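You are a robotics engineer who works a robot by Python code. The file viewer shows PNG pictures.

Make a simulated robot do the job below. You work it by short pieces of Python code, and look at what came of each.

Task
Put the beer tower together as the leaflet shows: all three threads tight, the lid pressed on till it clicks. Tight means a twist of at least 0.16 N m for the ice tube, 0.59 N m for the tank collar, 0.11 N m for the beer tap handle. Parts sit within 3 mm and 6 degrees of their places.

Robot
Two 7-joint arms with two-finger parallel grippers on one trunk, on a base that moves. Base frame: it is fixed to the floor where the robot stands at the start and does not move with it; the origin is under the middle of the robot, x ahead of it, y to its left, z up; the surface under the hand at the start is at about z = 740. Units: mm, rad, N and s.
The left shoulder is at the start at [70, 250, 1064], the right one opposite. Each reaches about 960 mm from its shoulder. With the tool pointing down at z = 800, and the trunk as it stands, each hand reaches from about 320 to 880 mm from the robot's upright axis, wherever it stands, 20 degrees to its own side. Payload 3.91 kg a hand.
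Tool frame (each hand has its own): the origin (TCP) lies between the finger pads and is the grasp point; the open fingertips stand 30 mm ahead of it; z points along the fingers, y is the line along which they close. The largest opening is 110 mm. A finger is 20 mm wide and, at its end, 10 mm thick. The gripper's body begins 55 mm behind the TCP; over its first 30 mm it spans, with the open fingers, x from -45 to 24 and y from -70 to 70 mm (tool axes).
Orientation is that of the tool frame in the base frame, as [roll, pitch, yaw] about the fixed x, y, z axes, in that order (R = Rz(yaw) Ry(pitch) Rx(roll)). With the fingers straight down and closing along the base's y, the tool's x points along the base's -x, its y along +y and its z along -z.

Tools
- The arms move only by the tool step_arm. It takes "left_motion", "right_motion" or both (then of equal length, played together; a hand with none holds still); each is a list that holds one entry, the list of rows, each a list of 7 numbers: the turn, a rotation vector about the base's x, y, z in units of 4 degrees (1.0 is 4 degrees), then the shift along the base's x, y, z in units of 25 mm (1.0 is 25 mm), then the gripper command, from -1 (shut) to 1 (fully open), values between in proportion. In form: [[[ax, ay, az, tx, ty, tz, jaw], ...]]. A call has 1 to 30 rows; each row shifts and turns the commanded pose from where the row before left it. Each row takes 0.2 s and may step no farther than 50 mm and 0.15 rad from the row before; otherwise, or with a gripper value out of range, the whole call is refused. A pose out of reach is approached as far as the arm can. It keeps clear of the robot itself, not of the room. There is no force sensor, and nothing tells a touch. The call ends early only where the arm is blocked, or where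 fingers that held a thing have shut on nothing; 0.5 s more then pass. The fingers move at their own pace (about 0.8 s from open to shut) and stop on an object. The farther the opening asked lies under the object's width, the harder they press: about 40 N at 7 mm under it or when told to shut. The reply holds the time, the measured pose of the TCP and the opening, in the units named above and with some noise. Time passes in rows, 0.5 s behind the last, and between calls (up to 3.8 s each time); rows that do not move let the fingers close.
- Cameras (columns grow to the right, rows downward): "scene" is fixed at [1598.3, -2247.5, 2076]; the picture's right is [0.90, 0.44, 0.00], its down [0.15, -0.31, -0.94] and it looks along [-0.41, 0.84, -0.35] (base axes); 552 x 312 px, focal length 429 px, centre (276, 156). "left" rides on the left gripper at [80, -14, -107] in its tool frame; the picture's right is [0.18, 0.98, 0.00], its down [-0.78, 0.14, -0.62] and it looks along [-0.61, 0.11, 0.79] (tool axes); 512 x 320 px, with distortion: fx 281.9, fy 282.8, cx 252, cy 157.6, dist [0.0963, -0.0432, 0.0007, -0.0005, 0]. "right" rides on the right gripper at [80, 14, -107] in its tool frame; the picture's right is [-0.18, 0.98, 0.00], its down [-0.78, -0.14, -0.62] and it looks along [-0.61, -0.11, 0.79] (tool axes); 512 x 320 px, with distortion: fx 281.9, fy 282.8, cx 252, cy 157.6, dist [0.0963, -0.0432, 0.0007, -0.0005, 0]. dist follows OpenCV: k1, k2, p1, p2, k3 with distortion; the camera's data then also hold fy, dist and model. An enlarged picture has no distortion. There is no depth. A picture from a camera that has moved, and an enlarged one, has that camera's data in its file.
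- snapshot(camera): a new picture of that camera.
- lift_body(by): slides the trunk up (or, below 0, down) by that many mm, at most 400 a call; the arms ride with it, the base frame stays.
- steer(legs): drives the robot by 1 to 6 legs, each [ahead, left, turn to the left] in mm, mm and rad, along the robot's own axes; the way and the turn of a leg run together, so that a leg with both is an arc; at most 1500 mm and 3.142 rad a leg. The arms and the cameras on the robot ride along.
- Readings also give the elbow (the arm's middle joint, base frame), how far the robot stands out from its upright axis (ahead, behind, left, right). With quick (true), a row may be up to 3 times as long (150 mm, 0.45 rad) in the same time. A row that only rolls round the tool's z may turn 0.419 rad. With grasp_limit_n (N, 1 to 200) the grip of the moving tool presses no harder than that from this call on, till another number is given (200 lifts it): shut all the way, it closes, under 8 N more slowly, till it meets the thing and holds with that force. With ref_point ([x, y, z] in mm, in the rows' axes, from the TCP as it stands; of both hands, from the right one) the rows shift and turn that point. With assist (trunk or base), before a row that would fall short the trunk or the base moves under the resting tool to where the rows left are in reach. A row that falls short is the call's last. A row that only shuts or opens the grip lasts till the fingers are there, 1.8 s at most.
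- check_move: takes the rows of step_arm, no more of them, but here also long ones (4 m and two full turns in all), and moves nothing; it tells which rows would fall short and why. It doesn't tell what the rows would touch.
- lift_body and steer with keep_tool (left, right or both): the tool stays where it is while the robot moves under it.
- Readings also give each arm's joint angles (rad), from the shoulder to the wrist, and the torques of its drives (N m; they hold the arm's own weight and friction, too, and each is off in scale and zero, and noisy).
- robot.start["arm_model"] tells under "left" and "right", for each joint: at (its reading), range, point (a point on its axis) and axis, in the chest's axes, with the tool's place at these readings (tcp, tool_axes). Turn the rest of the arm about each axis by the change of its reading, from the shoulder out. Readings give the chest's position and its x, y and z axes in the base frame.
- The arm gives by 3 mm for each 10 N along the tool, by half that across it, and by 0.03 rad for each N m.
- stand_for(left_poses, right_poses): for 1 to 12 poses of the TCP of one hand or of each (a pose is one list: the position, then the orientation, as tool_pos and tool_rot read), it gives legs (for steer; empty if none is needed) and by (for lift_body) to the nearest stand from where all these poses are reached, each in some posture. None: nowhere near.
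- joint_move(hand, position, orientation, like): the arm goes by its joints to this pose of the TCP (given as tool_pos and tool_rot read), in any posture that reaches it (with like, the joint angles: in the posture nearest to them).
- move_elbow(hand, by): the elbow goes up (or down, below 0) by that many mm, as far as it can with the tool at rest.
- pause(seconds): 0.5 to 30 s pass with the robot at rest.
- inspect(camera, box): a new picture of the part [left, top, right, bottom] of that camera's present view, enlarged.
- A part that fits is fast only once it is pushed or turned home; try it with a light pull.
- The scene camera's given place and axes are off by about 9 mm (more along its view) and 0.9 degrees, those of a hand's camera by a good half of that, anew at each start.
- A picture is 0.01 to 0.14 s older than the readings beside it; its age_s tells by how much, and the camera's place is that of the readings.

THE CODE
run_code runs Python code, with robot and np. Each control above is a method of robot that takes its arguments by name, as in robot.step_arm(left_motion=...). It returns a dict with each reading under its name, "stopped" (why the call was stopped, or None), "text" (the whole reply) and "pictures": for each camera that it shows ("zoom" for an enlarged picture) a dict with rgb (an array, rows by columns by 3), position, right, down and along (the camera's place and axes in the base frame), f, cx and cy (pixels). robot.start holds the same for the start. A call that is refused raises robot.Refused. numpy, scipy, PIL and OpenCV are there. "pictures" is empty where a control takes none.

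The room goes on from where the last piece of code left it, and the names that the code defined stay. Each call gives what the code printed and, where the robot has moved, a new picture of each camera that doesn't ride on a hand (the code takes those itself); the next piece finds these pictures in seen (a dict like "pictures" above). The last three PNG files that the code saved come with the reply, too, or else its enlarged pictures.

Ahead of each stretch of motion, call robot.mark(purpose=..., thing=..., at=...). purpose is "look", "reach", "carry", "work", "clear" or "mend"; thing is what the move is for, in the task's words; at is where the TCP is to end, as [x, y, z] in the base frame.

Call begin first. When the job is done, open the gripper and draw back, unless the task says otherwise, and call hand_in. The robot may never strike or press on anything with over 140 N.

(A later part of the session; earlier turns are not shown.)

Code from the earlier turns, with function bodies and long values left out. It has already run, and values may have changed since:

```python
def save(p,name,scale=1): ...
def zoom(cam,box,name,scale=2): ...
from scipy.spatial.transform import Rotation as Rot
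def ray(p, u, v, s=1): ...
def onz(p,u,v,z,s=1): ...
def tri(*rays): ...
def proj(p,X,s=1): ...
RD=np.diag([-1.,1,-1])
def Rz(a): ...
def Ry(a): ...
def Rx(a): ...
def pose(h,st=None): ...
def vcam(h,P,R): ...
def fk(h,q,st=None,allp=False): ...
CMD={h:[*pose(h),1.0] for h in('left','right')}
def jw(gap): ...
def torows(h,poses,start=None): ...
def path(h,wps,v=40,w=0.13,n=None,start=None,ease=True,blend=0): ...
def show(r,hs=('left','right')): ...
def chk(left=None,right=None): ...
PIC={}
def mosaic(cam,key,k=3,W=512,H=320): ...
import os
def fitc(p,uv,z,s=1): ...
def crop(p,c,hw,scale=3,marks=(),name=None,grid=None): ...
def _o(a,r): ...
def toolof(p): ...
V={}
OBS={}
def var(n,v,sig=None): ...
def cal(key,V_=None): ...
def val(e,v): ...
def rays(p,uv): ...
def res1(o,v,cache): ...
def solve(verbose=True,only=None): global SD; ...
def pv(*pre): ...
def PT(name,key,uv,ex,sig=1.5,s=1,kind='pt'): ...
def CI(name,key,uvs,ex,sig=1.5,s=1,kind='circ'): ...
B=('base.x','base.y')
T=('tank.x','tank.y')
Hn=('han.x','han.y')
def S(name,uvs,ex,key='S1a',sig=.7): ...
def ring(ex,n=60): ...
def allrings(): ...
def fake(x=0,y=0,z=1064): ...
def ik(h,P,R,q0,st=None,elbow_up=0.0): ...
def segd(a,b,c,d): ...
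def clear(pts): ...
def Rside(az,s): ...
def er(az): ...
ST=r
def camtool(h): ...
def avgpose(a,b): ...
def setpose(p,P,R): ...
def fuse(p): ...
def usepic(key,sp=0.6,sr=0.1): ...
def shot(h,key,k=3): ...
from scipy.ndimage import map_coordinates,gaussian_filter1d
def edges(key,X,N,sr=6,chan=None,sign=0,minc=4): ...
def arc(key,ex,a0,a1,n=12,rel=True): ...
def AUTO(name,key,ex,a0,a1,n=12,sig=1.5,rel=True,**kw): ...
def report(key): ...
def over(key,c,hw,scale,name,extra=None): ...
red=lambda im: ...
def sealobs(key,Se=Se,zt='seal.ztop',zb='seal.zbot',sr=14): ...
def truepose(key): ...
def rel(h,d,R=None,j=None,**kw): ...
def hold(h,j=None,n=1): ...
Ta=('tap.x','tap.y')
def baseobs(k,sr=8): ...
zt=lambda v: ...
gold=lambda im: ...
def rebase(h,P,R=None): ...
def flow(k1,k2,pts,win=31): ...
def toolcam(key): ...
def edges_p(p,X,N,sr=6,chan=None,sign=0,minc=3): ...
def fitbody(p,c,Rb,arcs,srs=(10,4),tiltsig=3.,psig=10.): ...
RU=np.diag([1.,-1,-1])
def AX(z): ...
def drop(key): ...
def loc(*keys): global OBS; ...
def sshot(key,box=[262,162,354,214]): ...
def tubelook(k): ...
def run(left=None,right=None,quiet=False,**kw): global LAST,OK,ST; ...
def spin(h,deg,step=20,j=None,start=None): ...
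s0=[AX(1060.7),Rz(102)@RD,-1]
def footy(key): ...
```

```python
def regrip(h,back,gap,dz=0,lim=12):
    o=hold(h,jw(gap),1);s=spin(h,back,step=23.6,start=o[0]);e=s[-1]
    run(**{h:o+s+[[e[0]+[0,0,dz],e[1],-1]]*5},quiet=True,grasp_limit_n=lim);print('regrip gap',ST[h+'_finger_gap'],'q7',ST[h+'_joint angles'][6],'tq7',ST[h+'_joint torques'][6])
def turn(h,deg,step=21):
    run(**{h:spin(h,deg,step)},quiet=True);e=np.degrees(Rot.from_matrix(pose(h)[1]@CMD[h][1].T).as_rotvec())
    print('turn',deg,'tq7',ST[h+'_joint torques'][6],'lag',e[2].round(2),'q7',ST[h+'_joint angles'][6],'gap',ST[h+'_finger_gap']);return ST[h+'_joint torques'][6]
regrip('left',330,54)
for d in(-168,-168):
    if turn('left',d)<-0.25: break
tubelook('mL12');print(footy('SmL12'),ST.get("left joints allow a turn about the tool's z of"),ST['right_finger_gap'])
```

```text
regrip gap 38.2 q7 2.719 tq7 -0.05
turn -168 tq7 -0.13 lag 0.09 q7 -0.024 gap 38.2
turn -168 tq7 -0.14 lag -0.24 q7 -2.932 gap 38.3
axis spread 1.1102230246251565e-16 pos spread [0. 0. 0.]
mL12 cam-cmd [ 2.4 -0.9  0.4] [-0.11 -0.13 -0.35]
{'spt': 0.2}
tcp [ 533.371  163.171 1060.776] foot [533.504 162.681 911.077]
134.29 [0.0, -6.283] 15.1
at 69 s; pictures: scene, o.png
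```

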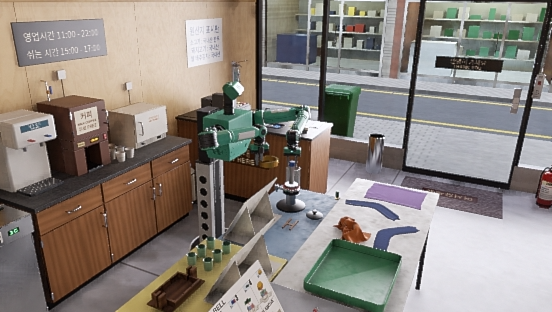

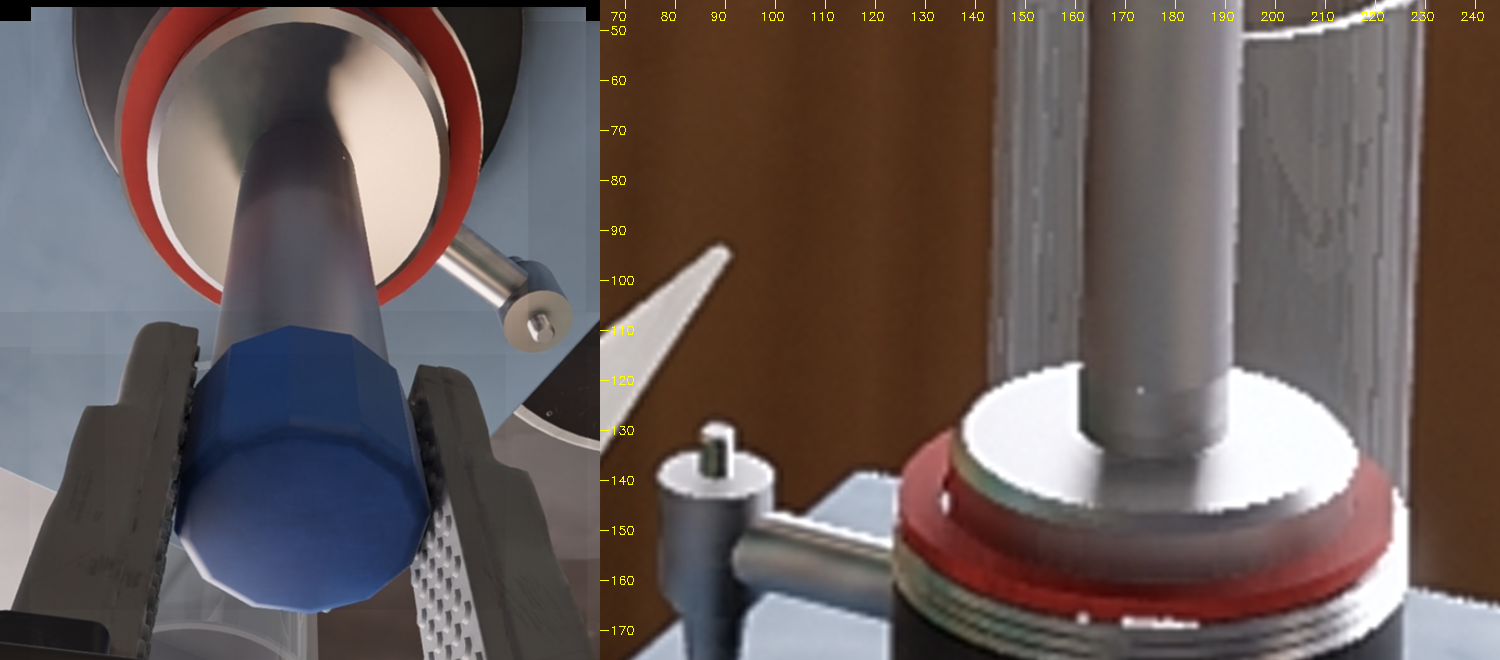

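```python
regrip('left',336,54,dz=-1)
for d in(-168,-84,-84):
    if turn('left',d)<-0.25: break
tubelook('mL13');print(footy('SmL13'),ST.get("left joints allow a turn about the tool's z of"),ST['right_finger_gap'])
```

```text
regrip gap 38.3 q7 2.728 tq7 -0.07
turn -168 tq7 -0.12 lag 0.1 q7 -0.028 gap 38.3
turn -84 tq7 -0.09 lag -0.07 q7 -1.47 gap 38.3
turn -84 tq7 -0.1 lag 0.05 q7 -2.923 gap 38.3
axis spread 1.1102230246251565e-16 pos spread [0. 0. 0.]
mL13 cam-cmd [ 1.1  1.6 -2.3] [ 0.04  0.06 -0.03]
{'spt': 0.3}
tcp [ 532.922  164.215 1058.418] foot [532.888 164.311 908.718]
134.82 [0.0, -6.283] 15.1
at 80 s; pictures: scene, o.png
```

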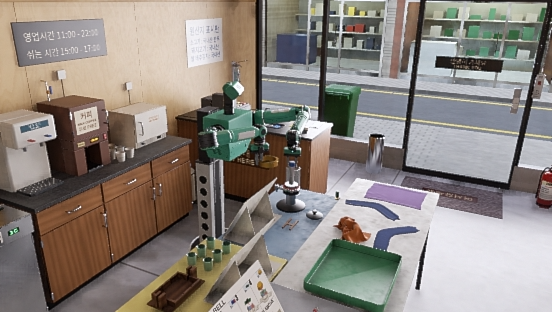

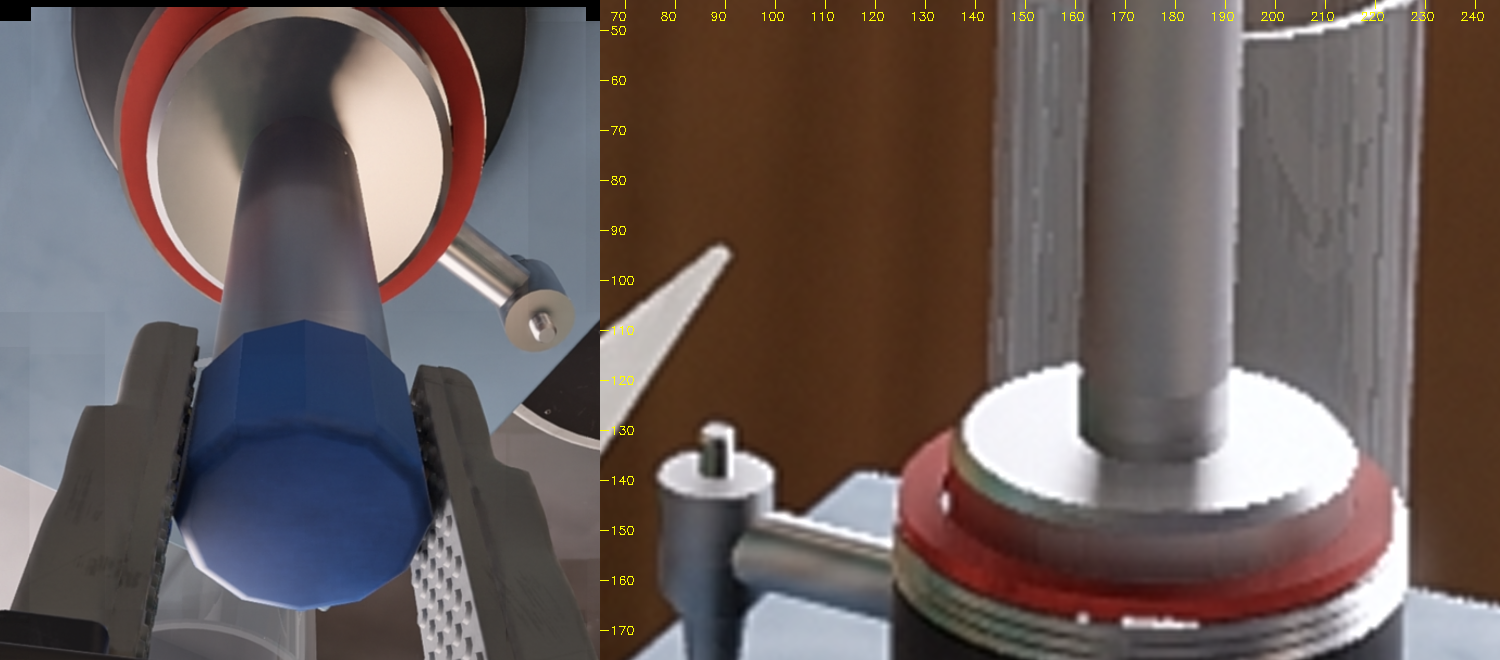

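```python
regrip('left',294,54,dz=-0.3)
for d in(-42,)*7:
    if turn('left',d,14)<-0.25: break
tubelook('mL14');print(footy('SmL14'),ST.get("left joints allow a turn about the tool's z of"),ST['right_finger_gap'])
```

```text
regrip gap 38.1 q7 2.079 tq7 -0.09
turn -42 tq7 -0.27 lag 0.16 q7 1.396 gap 38.1
axis spread 1.1102230246251565e-16 pos spread [0. 0. 0.]
mL14 cam-cmd [ 2.4 -0.3  0.5] [0.34 0.02 0.31]
{'spt': 0.4}
tcp [ 532.504  163.604 1060.225] foot [532.217 164.384 910.527]
135.01 [4.363, -1.92] 15.1
at 87 s; pictures: scene, o.png
```

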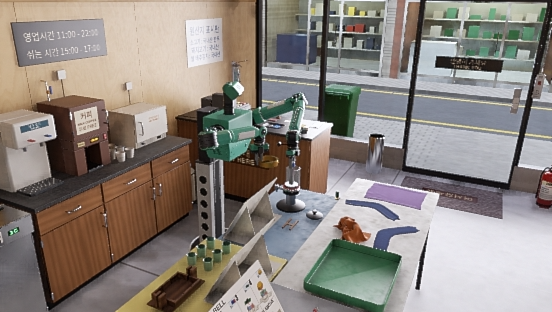

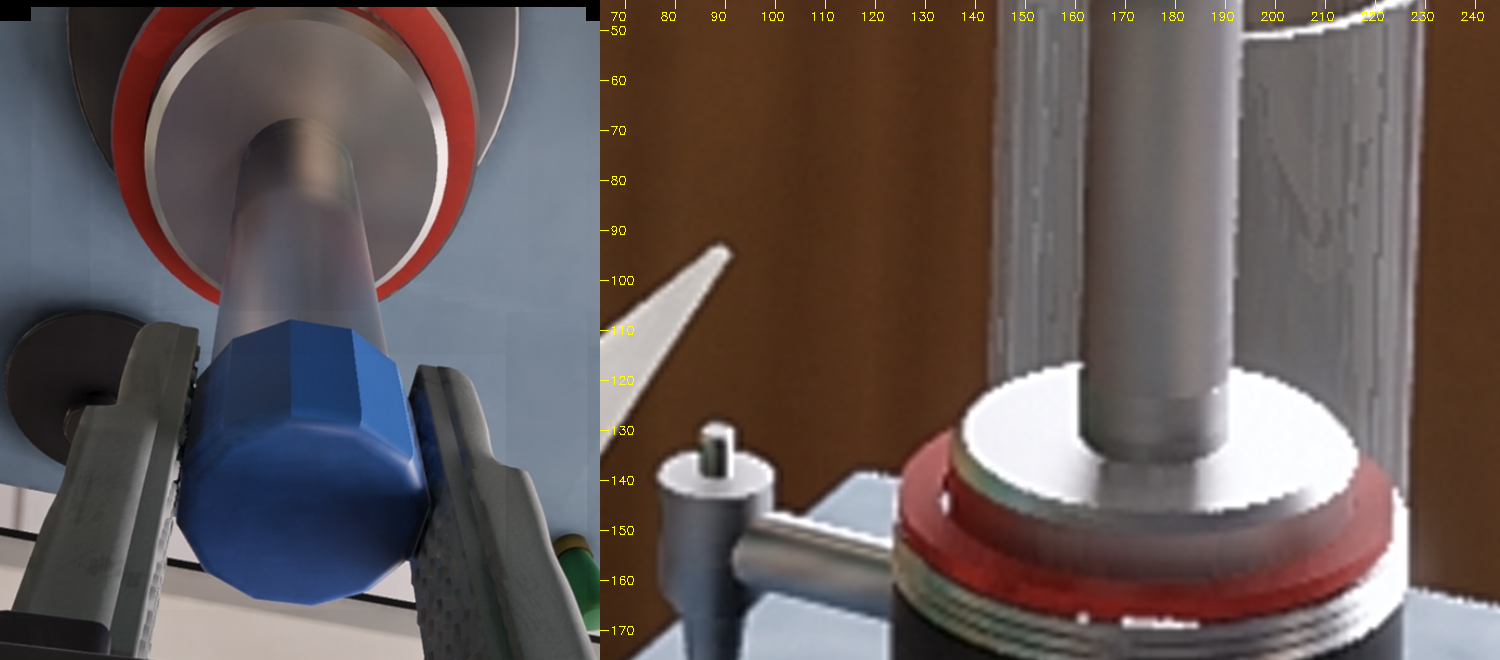

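```python
for d in(-12,)*2:
    if turn('left',d,6)<-0.42: break
tubelook('mL15');print(footy('SmL15'))
```

```text
turn -12 tq7 -0.38 lag 0.69 q7 1.204 gap 38.2
turn -12 tq7 -0.27 lag 0.43 q7 0.997 gap 38.4
axis spread 2.710505431213761e-20 pos spread [0. 0. 0.]
mL15 cam-cmd [ 0.6 -0.7  1.6] [-0.   -0.09  0.54]
{'spt': 0.3}
tcp [ 531.478  164.289 1060.735] foot [531.409 164.47  911.035]
135.18
at 88 s; pictures: scene, o.png
```

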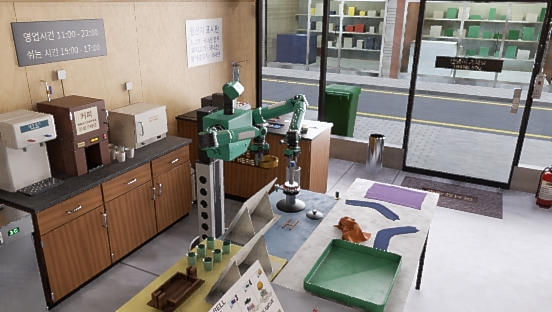

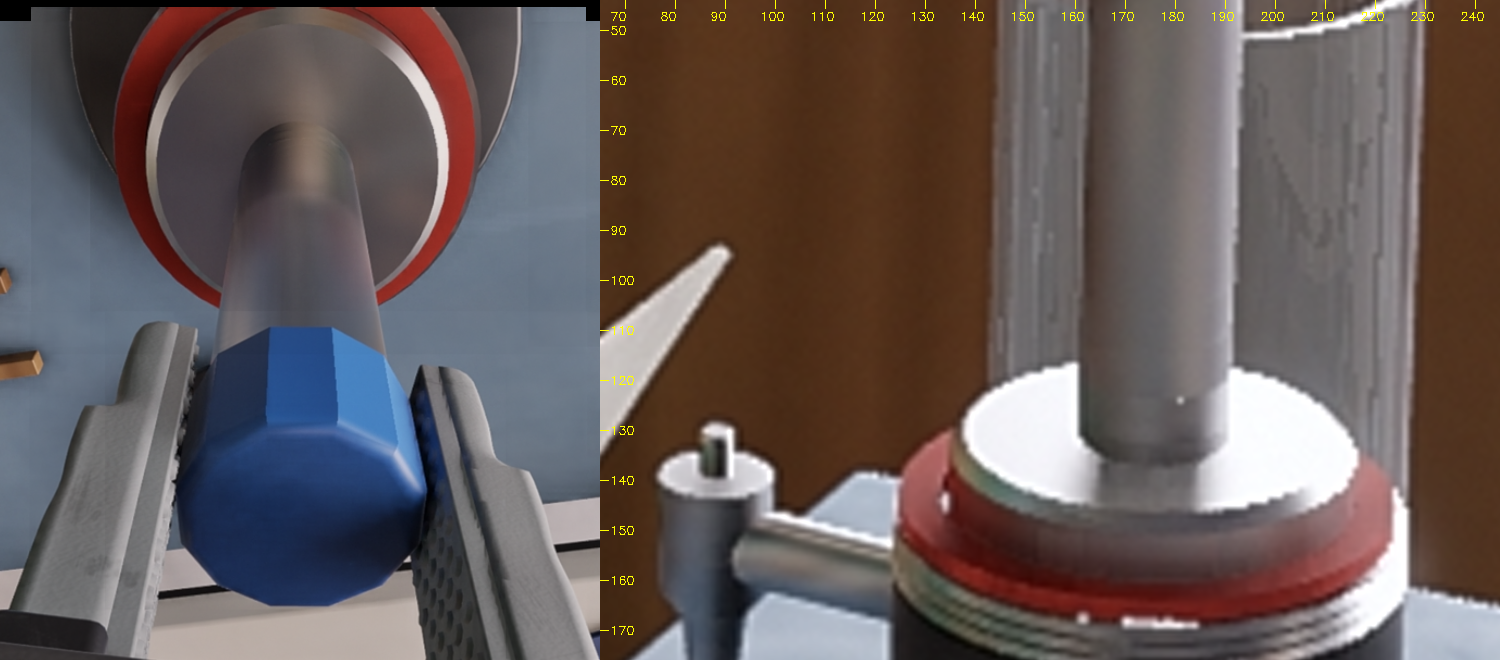

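```python
r=run(left=hold('left',None,2)+spin('left',-12,4),grasp_limit_n=18)
tubelook('mL16')
```

```text
t 89.7 stopped None
left pos [ 531.8  164.1 1060.4] err [-1.1  0.4  1. ] rot err [0.12 0.26 0.68] gap 38.3 
   q [1.967, 0.278, -2.002, 1.768, 1.906, -1.206, 0.796] 
   tq [23.16, 2.99, 7.86, -3.84, -0.29, -0.69, -0.42] elbow [435.5, 502.7, 1378.4]
axis spread 1.1102230246251565e-16 pos spread [0. 0. 0.]
mL16 cam-cmd [ 0.4 -1.5  0.7] [0.17 0.21 0.65]
{'spt': 0.3}
tcp [ 532.165  163.989 1060.716] foot [531.438 164.465 911.018]
at 90 s; pictures: scene, o.png
```

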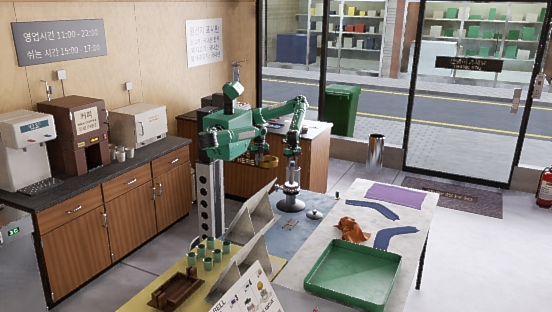

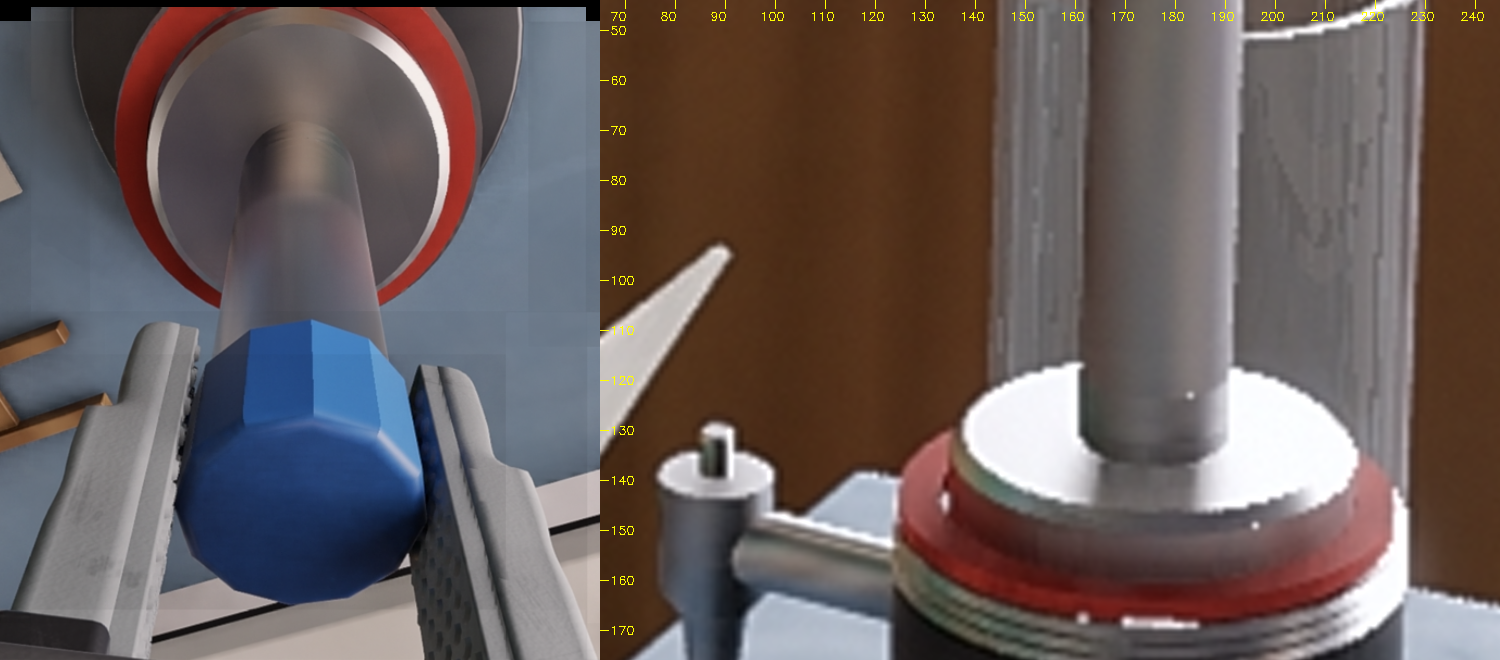

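```python
pv('tank');print(Rot.from_matrix(CMD['left'][1]@RD.T).as_rotvec(degrees=True))
robot.mark(purpose="clear",thing="ice tube",at=[530,170,1118])
c=CMD['left'][0].copy();R=CMD['left'][1]
pp=[[c,R,jw(56)],[c+[0,0,12],R,jw(66)],[c+[0,0,34],R,jw(78)],[c+[-2,6,56],R,jw(90)]]
run(left=pp,grasp_limit_n=200,quiet=True)
TK=lambda z:np.array([V['tank.x'],V['tank.y'],z])
robot.mark(purpose="reach",thing="tank",at=TK(925).round().tolist())
r=run(left=path('left',[((490,280,1125),None,1),(TK(1040),None,1),(TK(985),None,1)],v=36,blend=1))
m=shot('left','mL17')
```

```text
tank.x=458.11(0.00) tank.y=363.66(0.00) tank.ro=51.29(0.00) tank.ri=46.44(0.00) tank.ztop=938.54(0.00) tank.rf=55.82(0.00)
[  0.   0. -32.]
t 93.8 stopped None
left pos [459.5 364.9 986.1] err [1.4 1.2 1.1] rot err [ 0.24 -0.01  0.22] gap 109.3 
   q [1.915, 0.812, -2.161, 2.18, 1.574, -1.166, 0.74] 
   tq [19.35, -2.34, 7.85, -0.97, 0.1, 0.0, -0.11] elbow [341.2, 684.3, 1320.9]
axis spread 1.1102230246251565e-16 pos spread [0. 0. 0.]
mL17 cam-cmd [-0.2  1.3  0.2] [0.15 0.02 0.14]
at 94 s; pictures: scene, mL17.png
```

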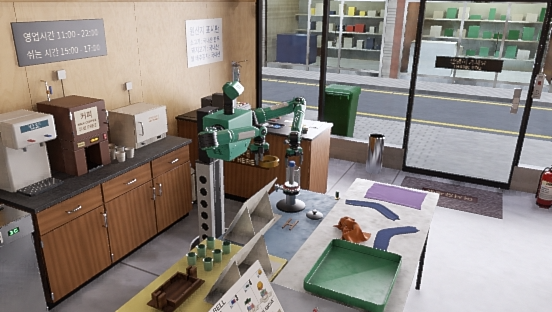

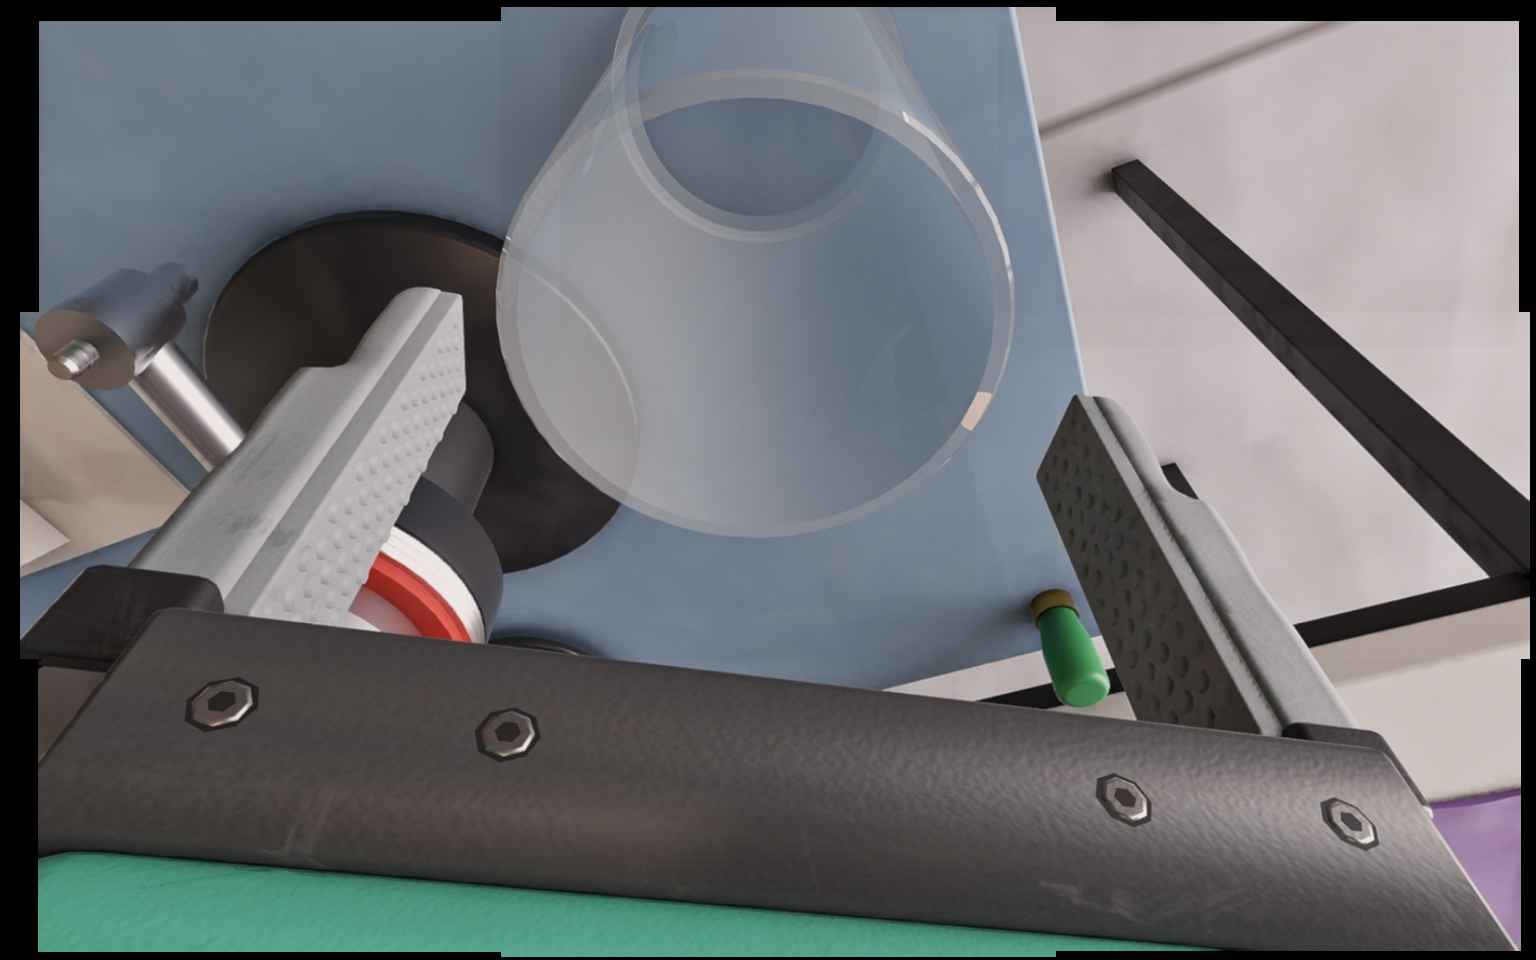

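```python
k='mL17';usepic(k)
OBS.pop('tank@mL0');OBS.pop('tanki@mL0')
CI('tanki',k,[(755,97),(995,300),(760,523),(519,305)],T+('tank.ztop','tank.ri'))
CI('tank',k,[(1014,290),(496,300),(760,68),(760,537)],T+(lambda v:v['tank.ztop']-1,'tank.ro'))
var('tank.rib',46,1);CI('tankib',k,[(760,216),(638,90),(880,95)],T+('table.z','tank.rib'))
PT('tstud',k,(63,366),('tap.x','tap.y','tap.zstud'));PT('han',k,(1086,689),('han.x','han.y','han.ztop'));CI('hanb',k,[(1053,589)],Hn+('table.z','han.rf'))
CI('plb',k,[(380,210)],B+('table.z','base.rp'))
solve(False)
AUTO('tanki',k,T+('tank.ztop','tank.ri'),0,345,24,sr=4,minc=2);AUTO('tankib',k,T+('table.z','tank.rib'),110,250,12,sr=4,minc=1.5);AUTO('ttop',k,Ta+('tap.ztop','tap.r'),60,300,10,sr=4)
solve(False);report(k);pv('left','tank','tap','han','table',k);P,R=truepose(k);print(P)
over(k,(760,280),(300,280),2,'o.png');
```

```text
{'tanki': 0.5, 'tank': 0.3, 'tankib': 0.2, 'tstud': 1.4, 'han': 1.8, 'hanb': 1.6, 'plb': 1.0, 'ttop': 0.4}
left.t0=-1.24(0.21) left.r0=0.27(0.08) left.t1=-3.21(0.37) left.r1=0.09(0.07) left.t2=2.74(0.66) left.r2=0.06(0.06) left.f=-0.02(0.16)
tank.x=458.25(0.48) tank.y=362.69(0.45) tank.ro=51.16(0.23) tank.ri=46.86(0.20) tank.ztop=938.63(0.84) tank.rf=55.61(0.70) tank.rib=46.30(0.32)
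tap.x=421.18(0.38) tap.y=170.46(0.39) tap.zstud=883.02(0.78) tap.ztop=873.13(0.74) tap.r=12.93(0.09)
han.x=778.49(0.57) han.y=419.15(0.54) han.ztop=804.76(0.94) han.r=13.97(0.58) han.rf=12.32(0.30)
table.z=740.13(0.80)
mL17.t0=0.31(0.45) mL17.r0=0.00(0.08) mL17.t1=0.07(0.45) mL17.r1=0.03(0.07) mL17.t2=0.26(0.46) mL17.r2=0.04(0.08)
[459.044 365.211 985.48 ]
at 94 s; pictures: o.png
```

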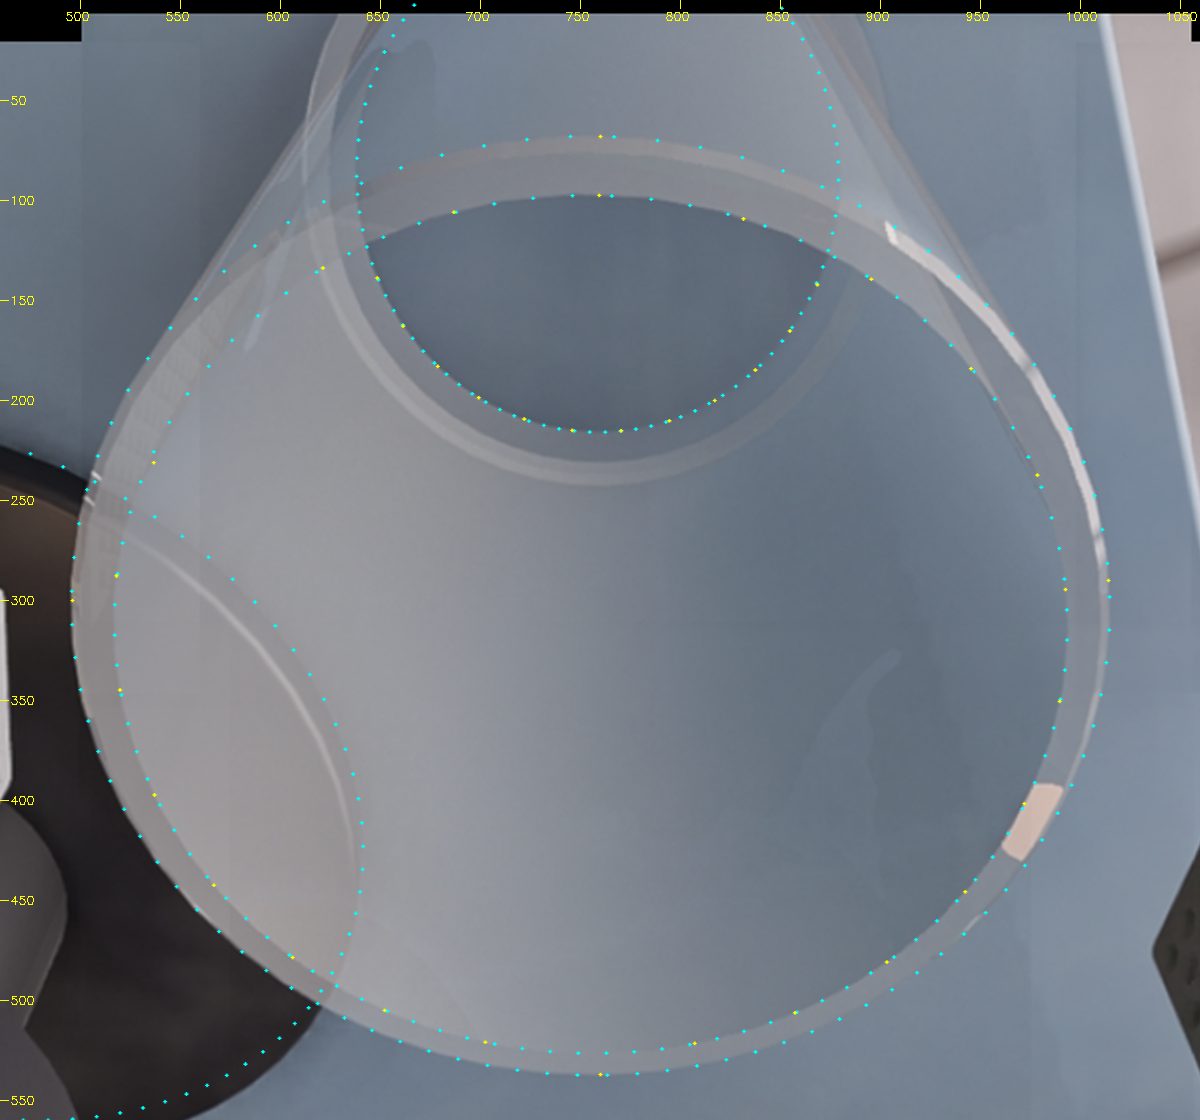

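```python
rebase('left',P+[0,-.3,0])
r=run(left=path('left',[(TK(972),None,1),(TK(927),None,1)],n=5))
r=run(left=hold('left',-1,5),grasp_limit_n=30)
m=shot('left','mL18');os.remove('mL18.png')
tankarcs=[(0,46.86,-110,110,30),(-198.5,46.3,100,260,20)]
c,R,U_,e=fitbody(toolcam('mL18'),[0,0,-11],RU,tankarcs,srs=(9,4));print(c,R[:,2],len(U_),e)
crop(m,(760,350),(450,350),1.5,[(U_,(255,255,0))],'o.png')
pp=path('left',[(TK(1100),None,None),((470,330,1240),None,None),((500,250,1285),None,None),(AX(1285),None,None),(AX(1200),None,None),(AX(1108),None,None)],v=36,blend=.8)
pp=[[CMD['left'][0]+[0,0,5],CMD['left'][1],-1]]+pp
print(len(pp));chk(left=pp);
```

```text
t 96.0 stopped None
left pos [455.7 362.2 928.7] err [-2.6 -0.5  1.7] rot err [0.14 0.05 0.22] gap 109.3 
   q [1.796, 0.78, -2.196, 2.149, 1.443, -1.096, 0.791] 
   tq [19.09, -1.89, 7.7, -0.3, -0.01, 0.03, -0.02] elbow [360.1, 677.7, 1289.2]
t 97.6 stopped None
left pos [455.9 362.1 928.9] err [-2.4 -0.6  1.9] rot err [0.26 0.24 0.22] gap 101.8 
   q [1.796, 0.78, -2.196, 2.145, 1.449, -1.1, 0.789] 
   tq [19.7, -1.79, 8.11, -0.07, -0.01, 0.17, -0.07] elbow [358.6, 677.5, 1291.9]
axis spread 1.1102230246251565e-16 pos spread [0. 0. 0.]
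mL18 cam-cmd [-1.3 -0.2  0.1] [0.22 0.14 0.13]
[ -1.81    0.082 -10.621] [ 0.003  0.001 -1.   ] 35 0.19436123093151894
21
every row is in reach
at 98 s; pictures: scene, o.png
```

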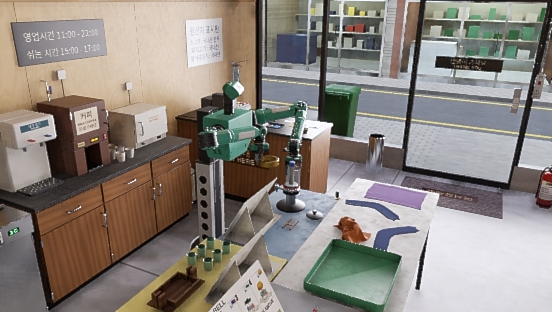

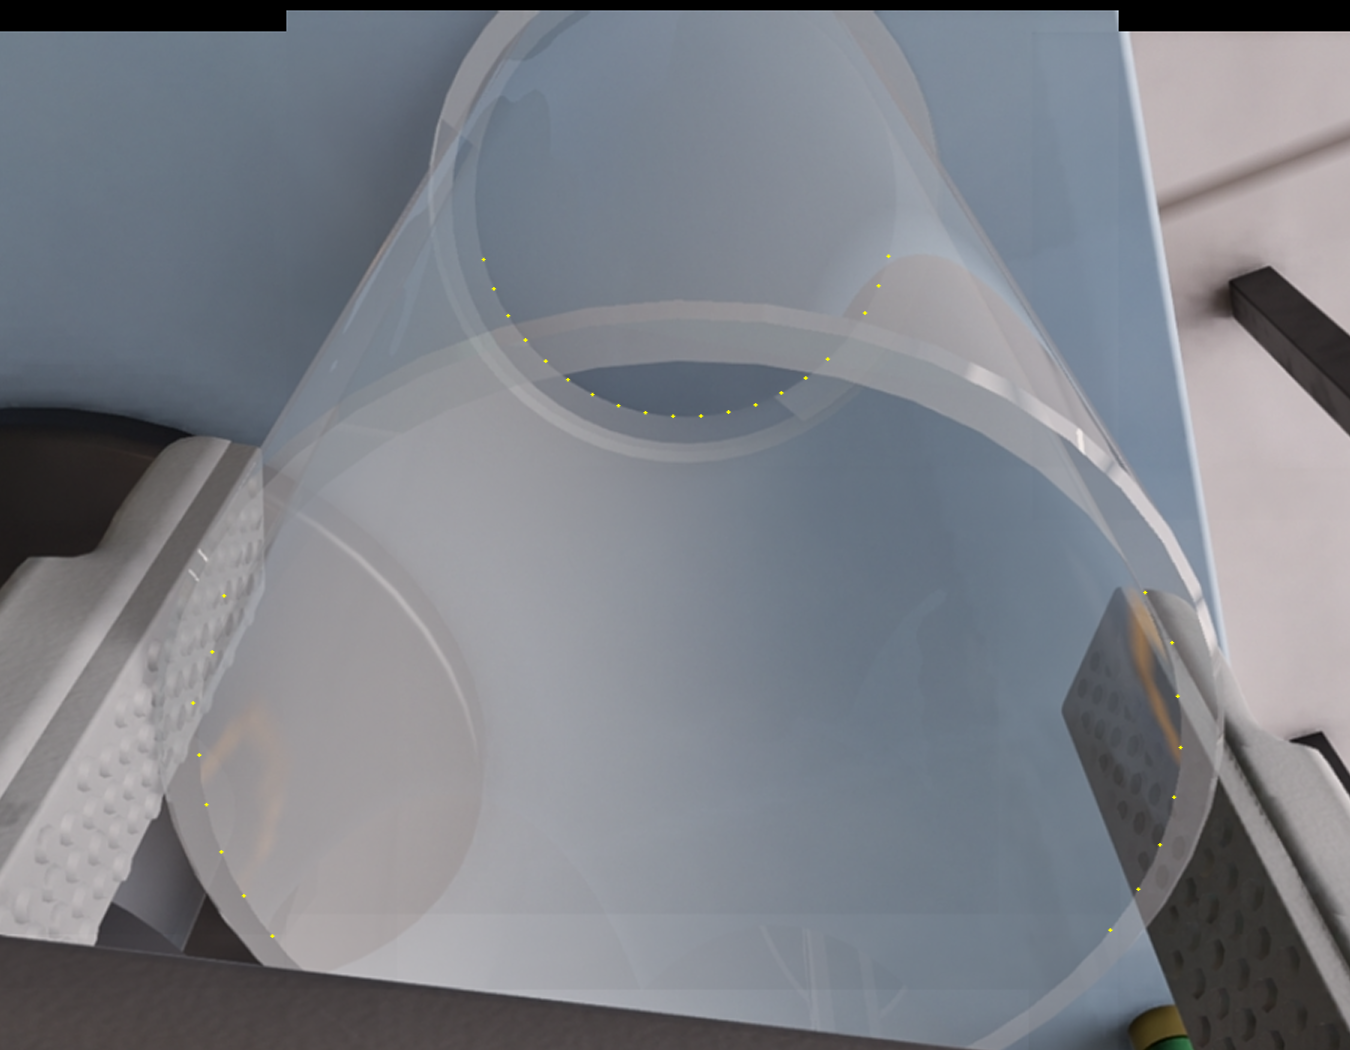

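```python
CMD['left'][0]=CMD['left'][0]+[-1.0,0,0.5]
off=np.array([-1.9,1.2,0])
pp=path('left',[(TK(1100),None,None),((470,330,1240),None,None),((500,250,1285),None,None),(AX(1285)+off,None,None),(AX(1200)+off,None,None),(AX(1104)+off,None,None)],v=34,blend=.7)
pp=[[CMD['left'][0]+[0,0,5],CMD['left'][1],-1]]+pp
robot.mark(purpose="carry",thing="tank",at=AX(1082).round().tolist())
r=run(left=pp)
def tanklook(k):
    m=shot('left',k);os.remove(k+'.png');usepic(k)
    c,Rb,U_,e=fitbody(toolcam(k),[-1.8,0.1,-10.6],RU,tankarcs,srs=(5,3));print(c,Rb[:,2],len(U_),e)
    s=sshot('S'+k)
    X=np.vstack([ring(B+('base.zs','base.rs2')),ring(Ta+('tap.ztop','tap.r'),20),ring(B+('base.zp','base.rp'))])
    crop(m,(650,300),(450,300),1.7,[(U_,(255,255,0)),(proj(cal(k),X),(0,255,255))],'o.png');crop(s,(176,110),(90,66),5,[],'a.png',10)
    return c,Rb
c,Rb=tanklook('mL19')
```

```text
t 103.2 stopped None
left pos [ 529.9  164.  1102.7] err [-1.  -0.8 -1.3] rot err [0.26 0.24 0.22] gap 101.8 
   q [2.018, 0.291, -1.95, 1.768, 1.96, -1.274, 0.777] 
   tq [24.99, 2.44, 9.91, -4.24, -0.09, 0.07, -0.03] elbow [421.0, 504.3, 1399.2]
axis spread 1.1102230246251565e-16 pos spread [0. 0. 0.]
mL19 cam-cmd [-1.  -1.3 -1.1] [0.25 0.12 0.15]
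[ -1.793   0.145 -10.696] [-0.004  0.007 -1.   ] 41 0.4689509839533358
at 103 s; pictures: scene, o.png, a.png
```

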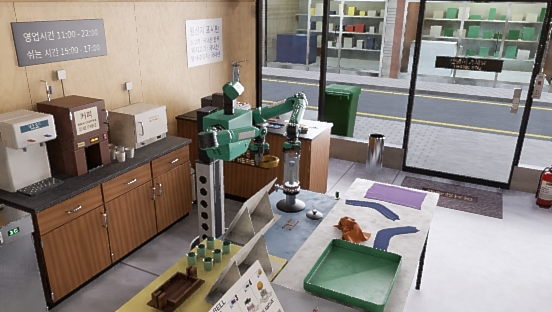

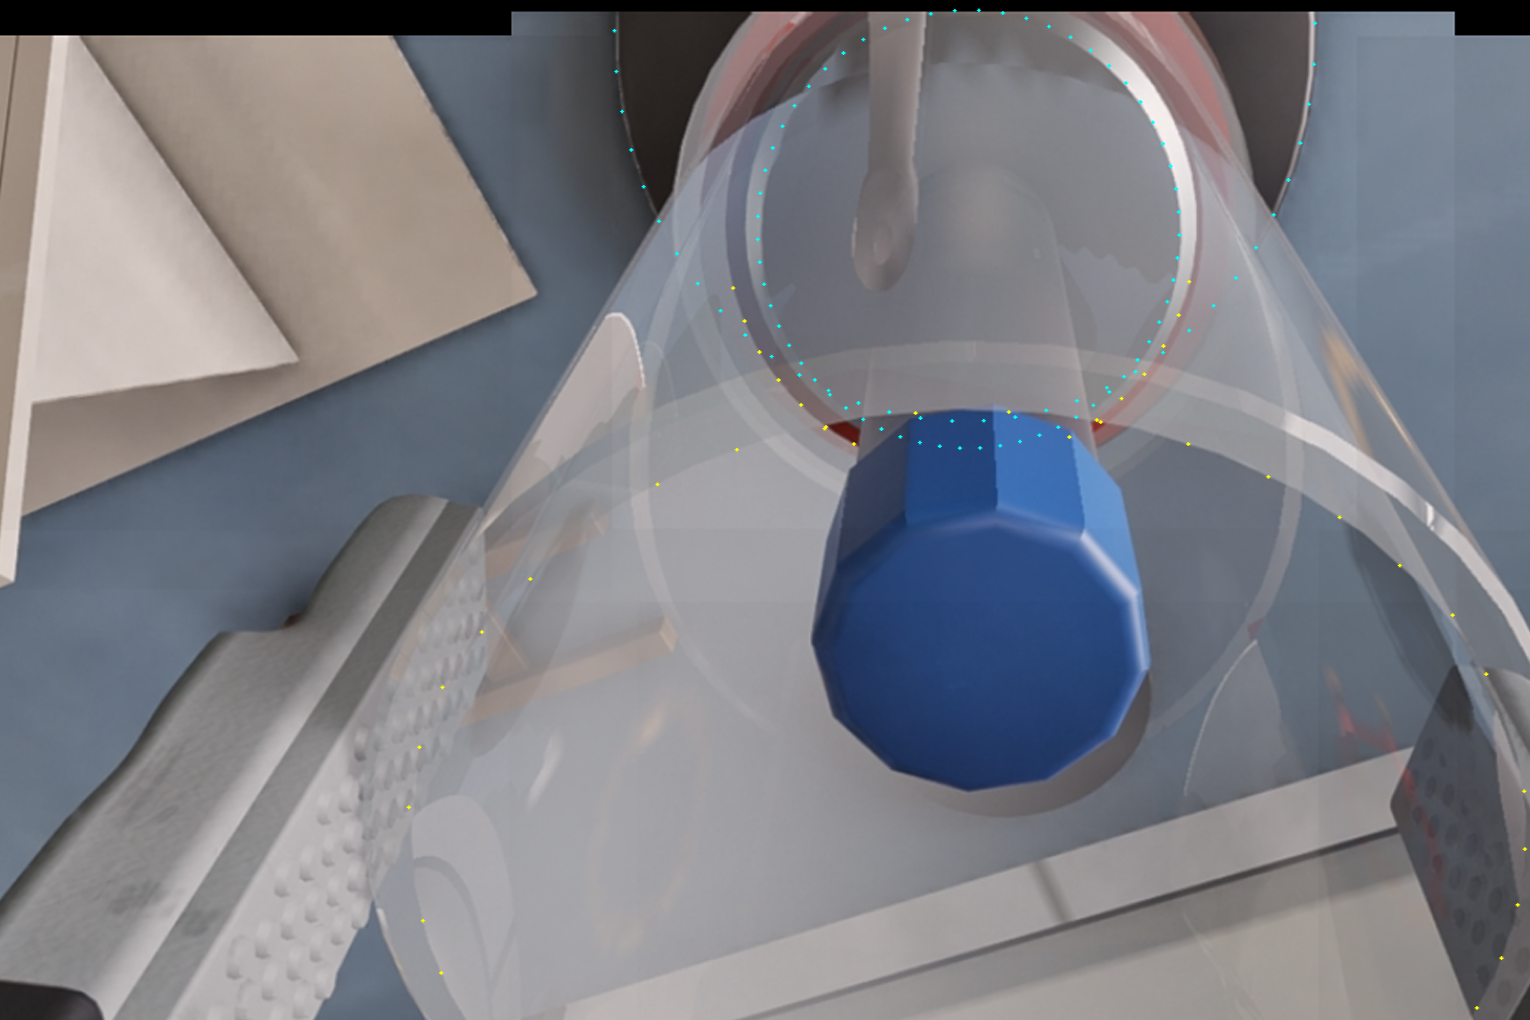

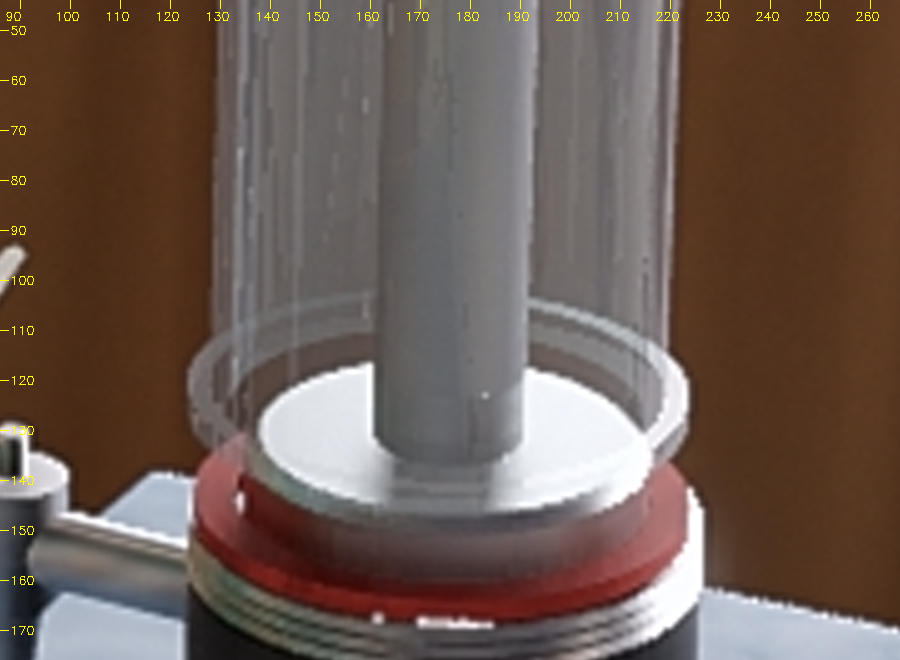

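```python
k='mL19'
AUTO('spt',k,B+('base.zs','base.rs2'),-125,-30,12,sr=3.5);AUTO('spt2',k,B+('base.zs','base.rs2'),40,125,12,sr=3.5);loc(k);report(k)
P,R=truepose(k);p=toolcam(k)
uv=np.array([(727,215),(733,288),(760,352),(801,405),(854,444),(1203,230),(1189,300),(1163,358),(1122,405)])/1.7+[200,0]
print(fitc(p,uv,188))
for b in([-2.4,-.1,188],[-1.5,-.6,188]): print('tcp',P,'bottom',P+R@b,'top',P+R@[-1.8,.1,-10.6],AX(0))
vt=np.array([(812,640),(835,718),(893,771),(970,792),(1049,779),(1114,734),(1149,667)])/1.7+[200,0]
print('cap',fitc(cal(k),vt,1064))
```

```text
{'spt': 0.5, 'spt2': 2.0}
(array([-2. , -0.2, 46.4]), np.float64(0.42))
tcp [ 529.45   163.651 1102.85 ] bottom [530.67  163.082 914.84 ] top [ 531.076  162.743 1113.44 ] [532.817 163.566   0.   ]
tcp [ 529.45   163.651 1102.85 ] bottom [529.642 163.132 914.844] top [ 531.076  162.743 1113.44 ] [532.817 163.566   0.   ]
cap (array([533.6, 163.6,  19.3]), np.float64(0.12))
at 103 s; pictures: none, as the robot has not moved
```

```python
c=CMD['left'][0].copy();R=CMD['left'][1]
r=run(left=[[c+[2.2,.4,-z],R,-1] for z in(2,5,8,12,16,20,22.5)])
c,Rb=tanklook('mL20');k='mL20'
AUTO('spt',k,B+('base.zs','base.rs2'),-125,-30,12,sr=3.5);AUTO('spt2',k,B+('base.zs','base.rs2'),40,125,12,sr=3.5);loc(k);report(k)
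P,R=truepose(k);print('tcp',P,'top',P+R@c,'bottom',P+R@[-2,-.2,c[2]+198.5])
```

```text
t 104.8 stopped None
left pos [ 531.7  165.1 1083.5] err [-1.4 -0.1  2. ] rot err [0.26 0.24 0.22] gap 101.8 
   q [1.986, 0.29, -1.967, 1.768, 1.927, -1.251, 0.782] 
   tq [23.56, 0.87, 8.77, -3.79, -0.14, 0.19, -0.05] elbow [425.9, 505.5, 1385.3]
axis spread 1.1102230246251565e-16 pos spread [0. 0. 0.]
mL20 cam-cmd [-0.8  0.2  2.6] [0.28 0.07 0.19]
[ -1.91    0.11  -10.625] [ 0.003  0.001 -1.   ] 36 0.2328979776042589
{'spt': 0.2, 'spt2': 0.4}
tcp [ 531.454  165.499 1083.505] top [ 533.177  164.531 1094.118] bottom [532.316 165.255 895.621]
at 105 s; pictures: scene, o.png, a.png
```

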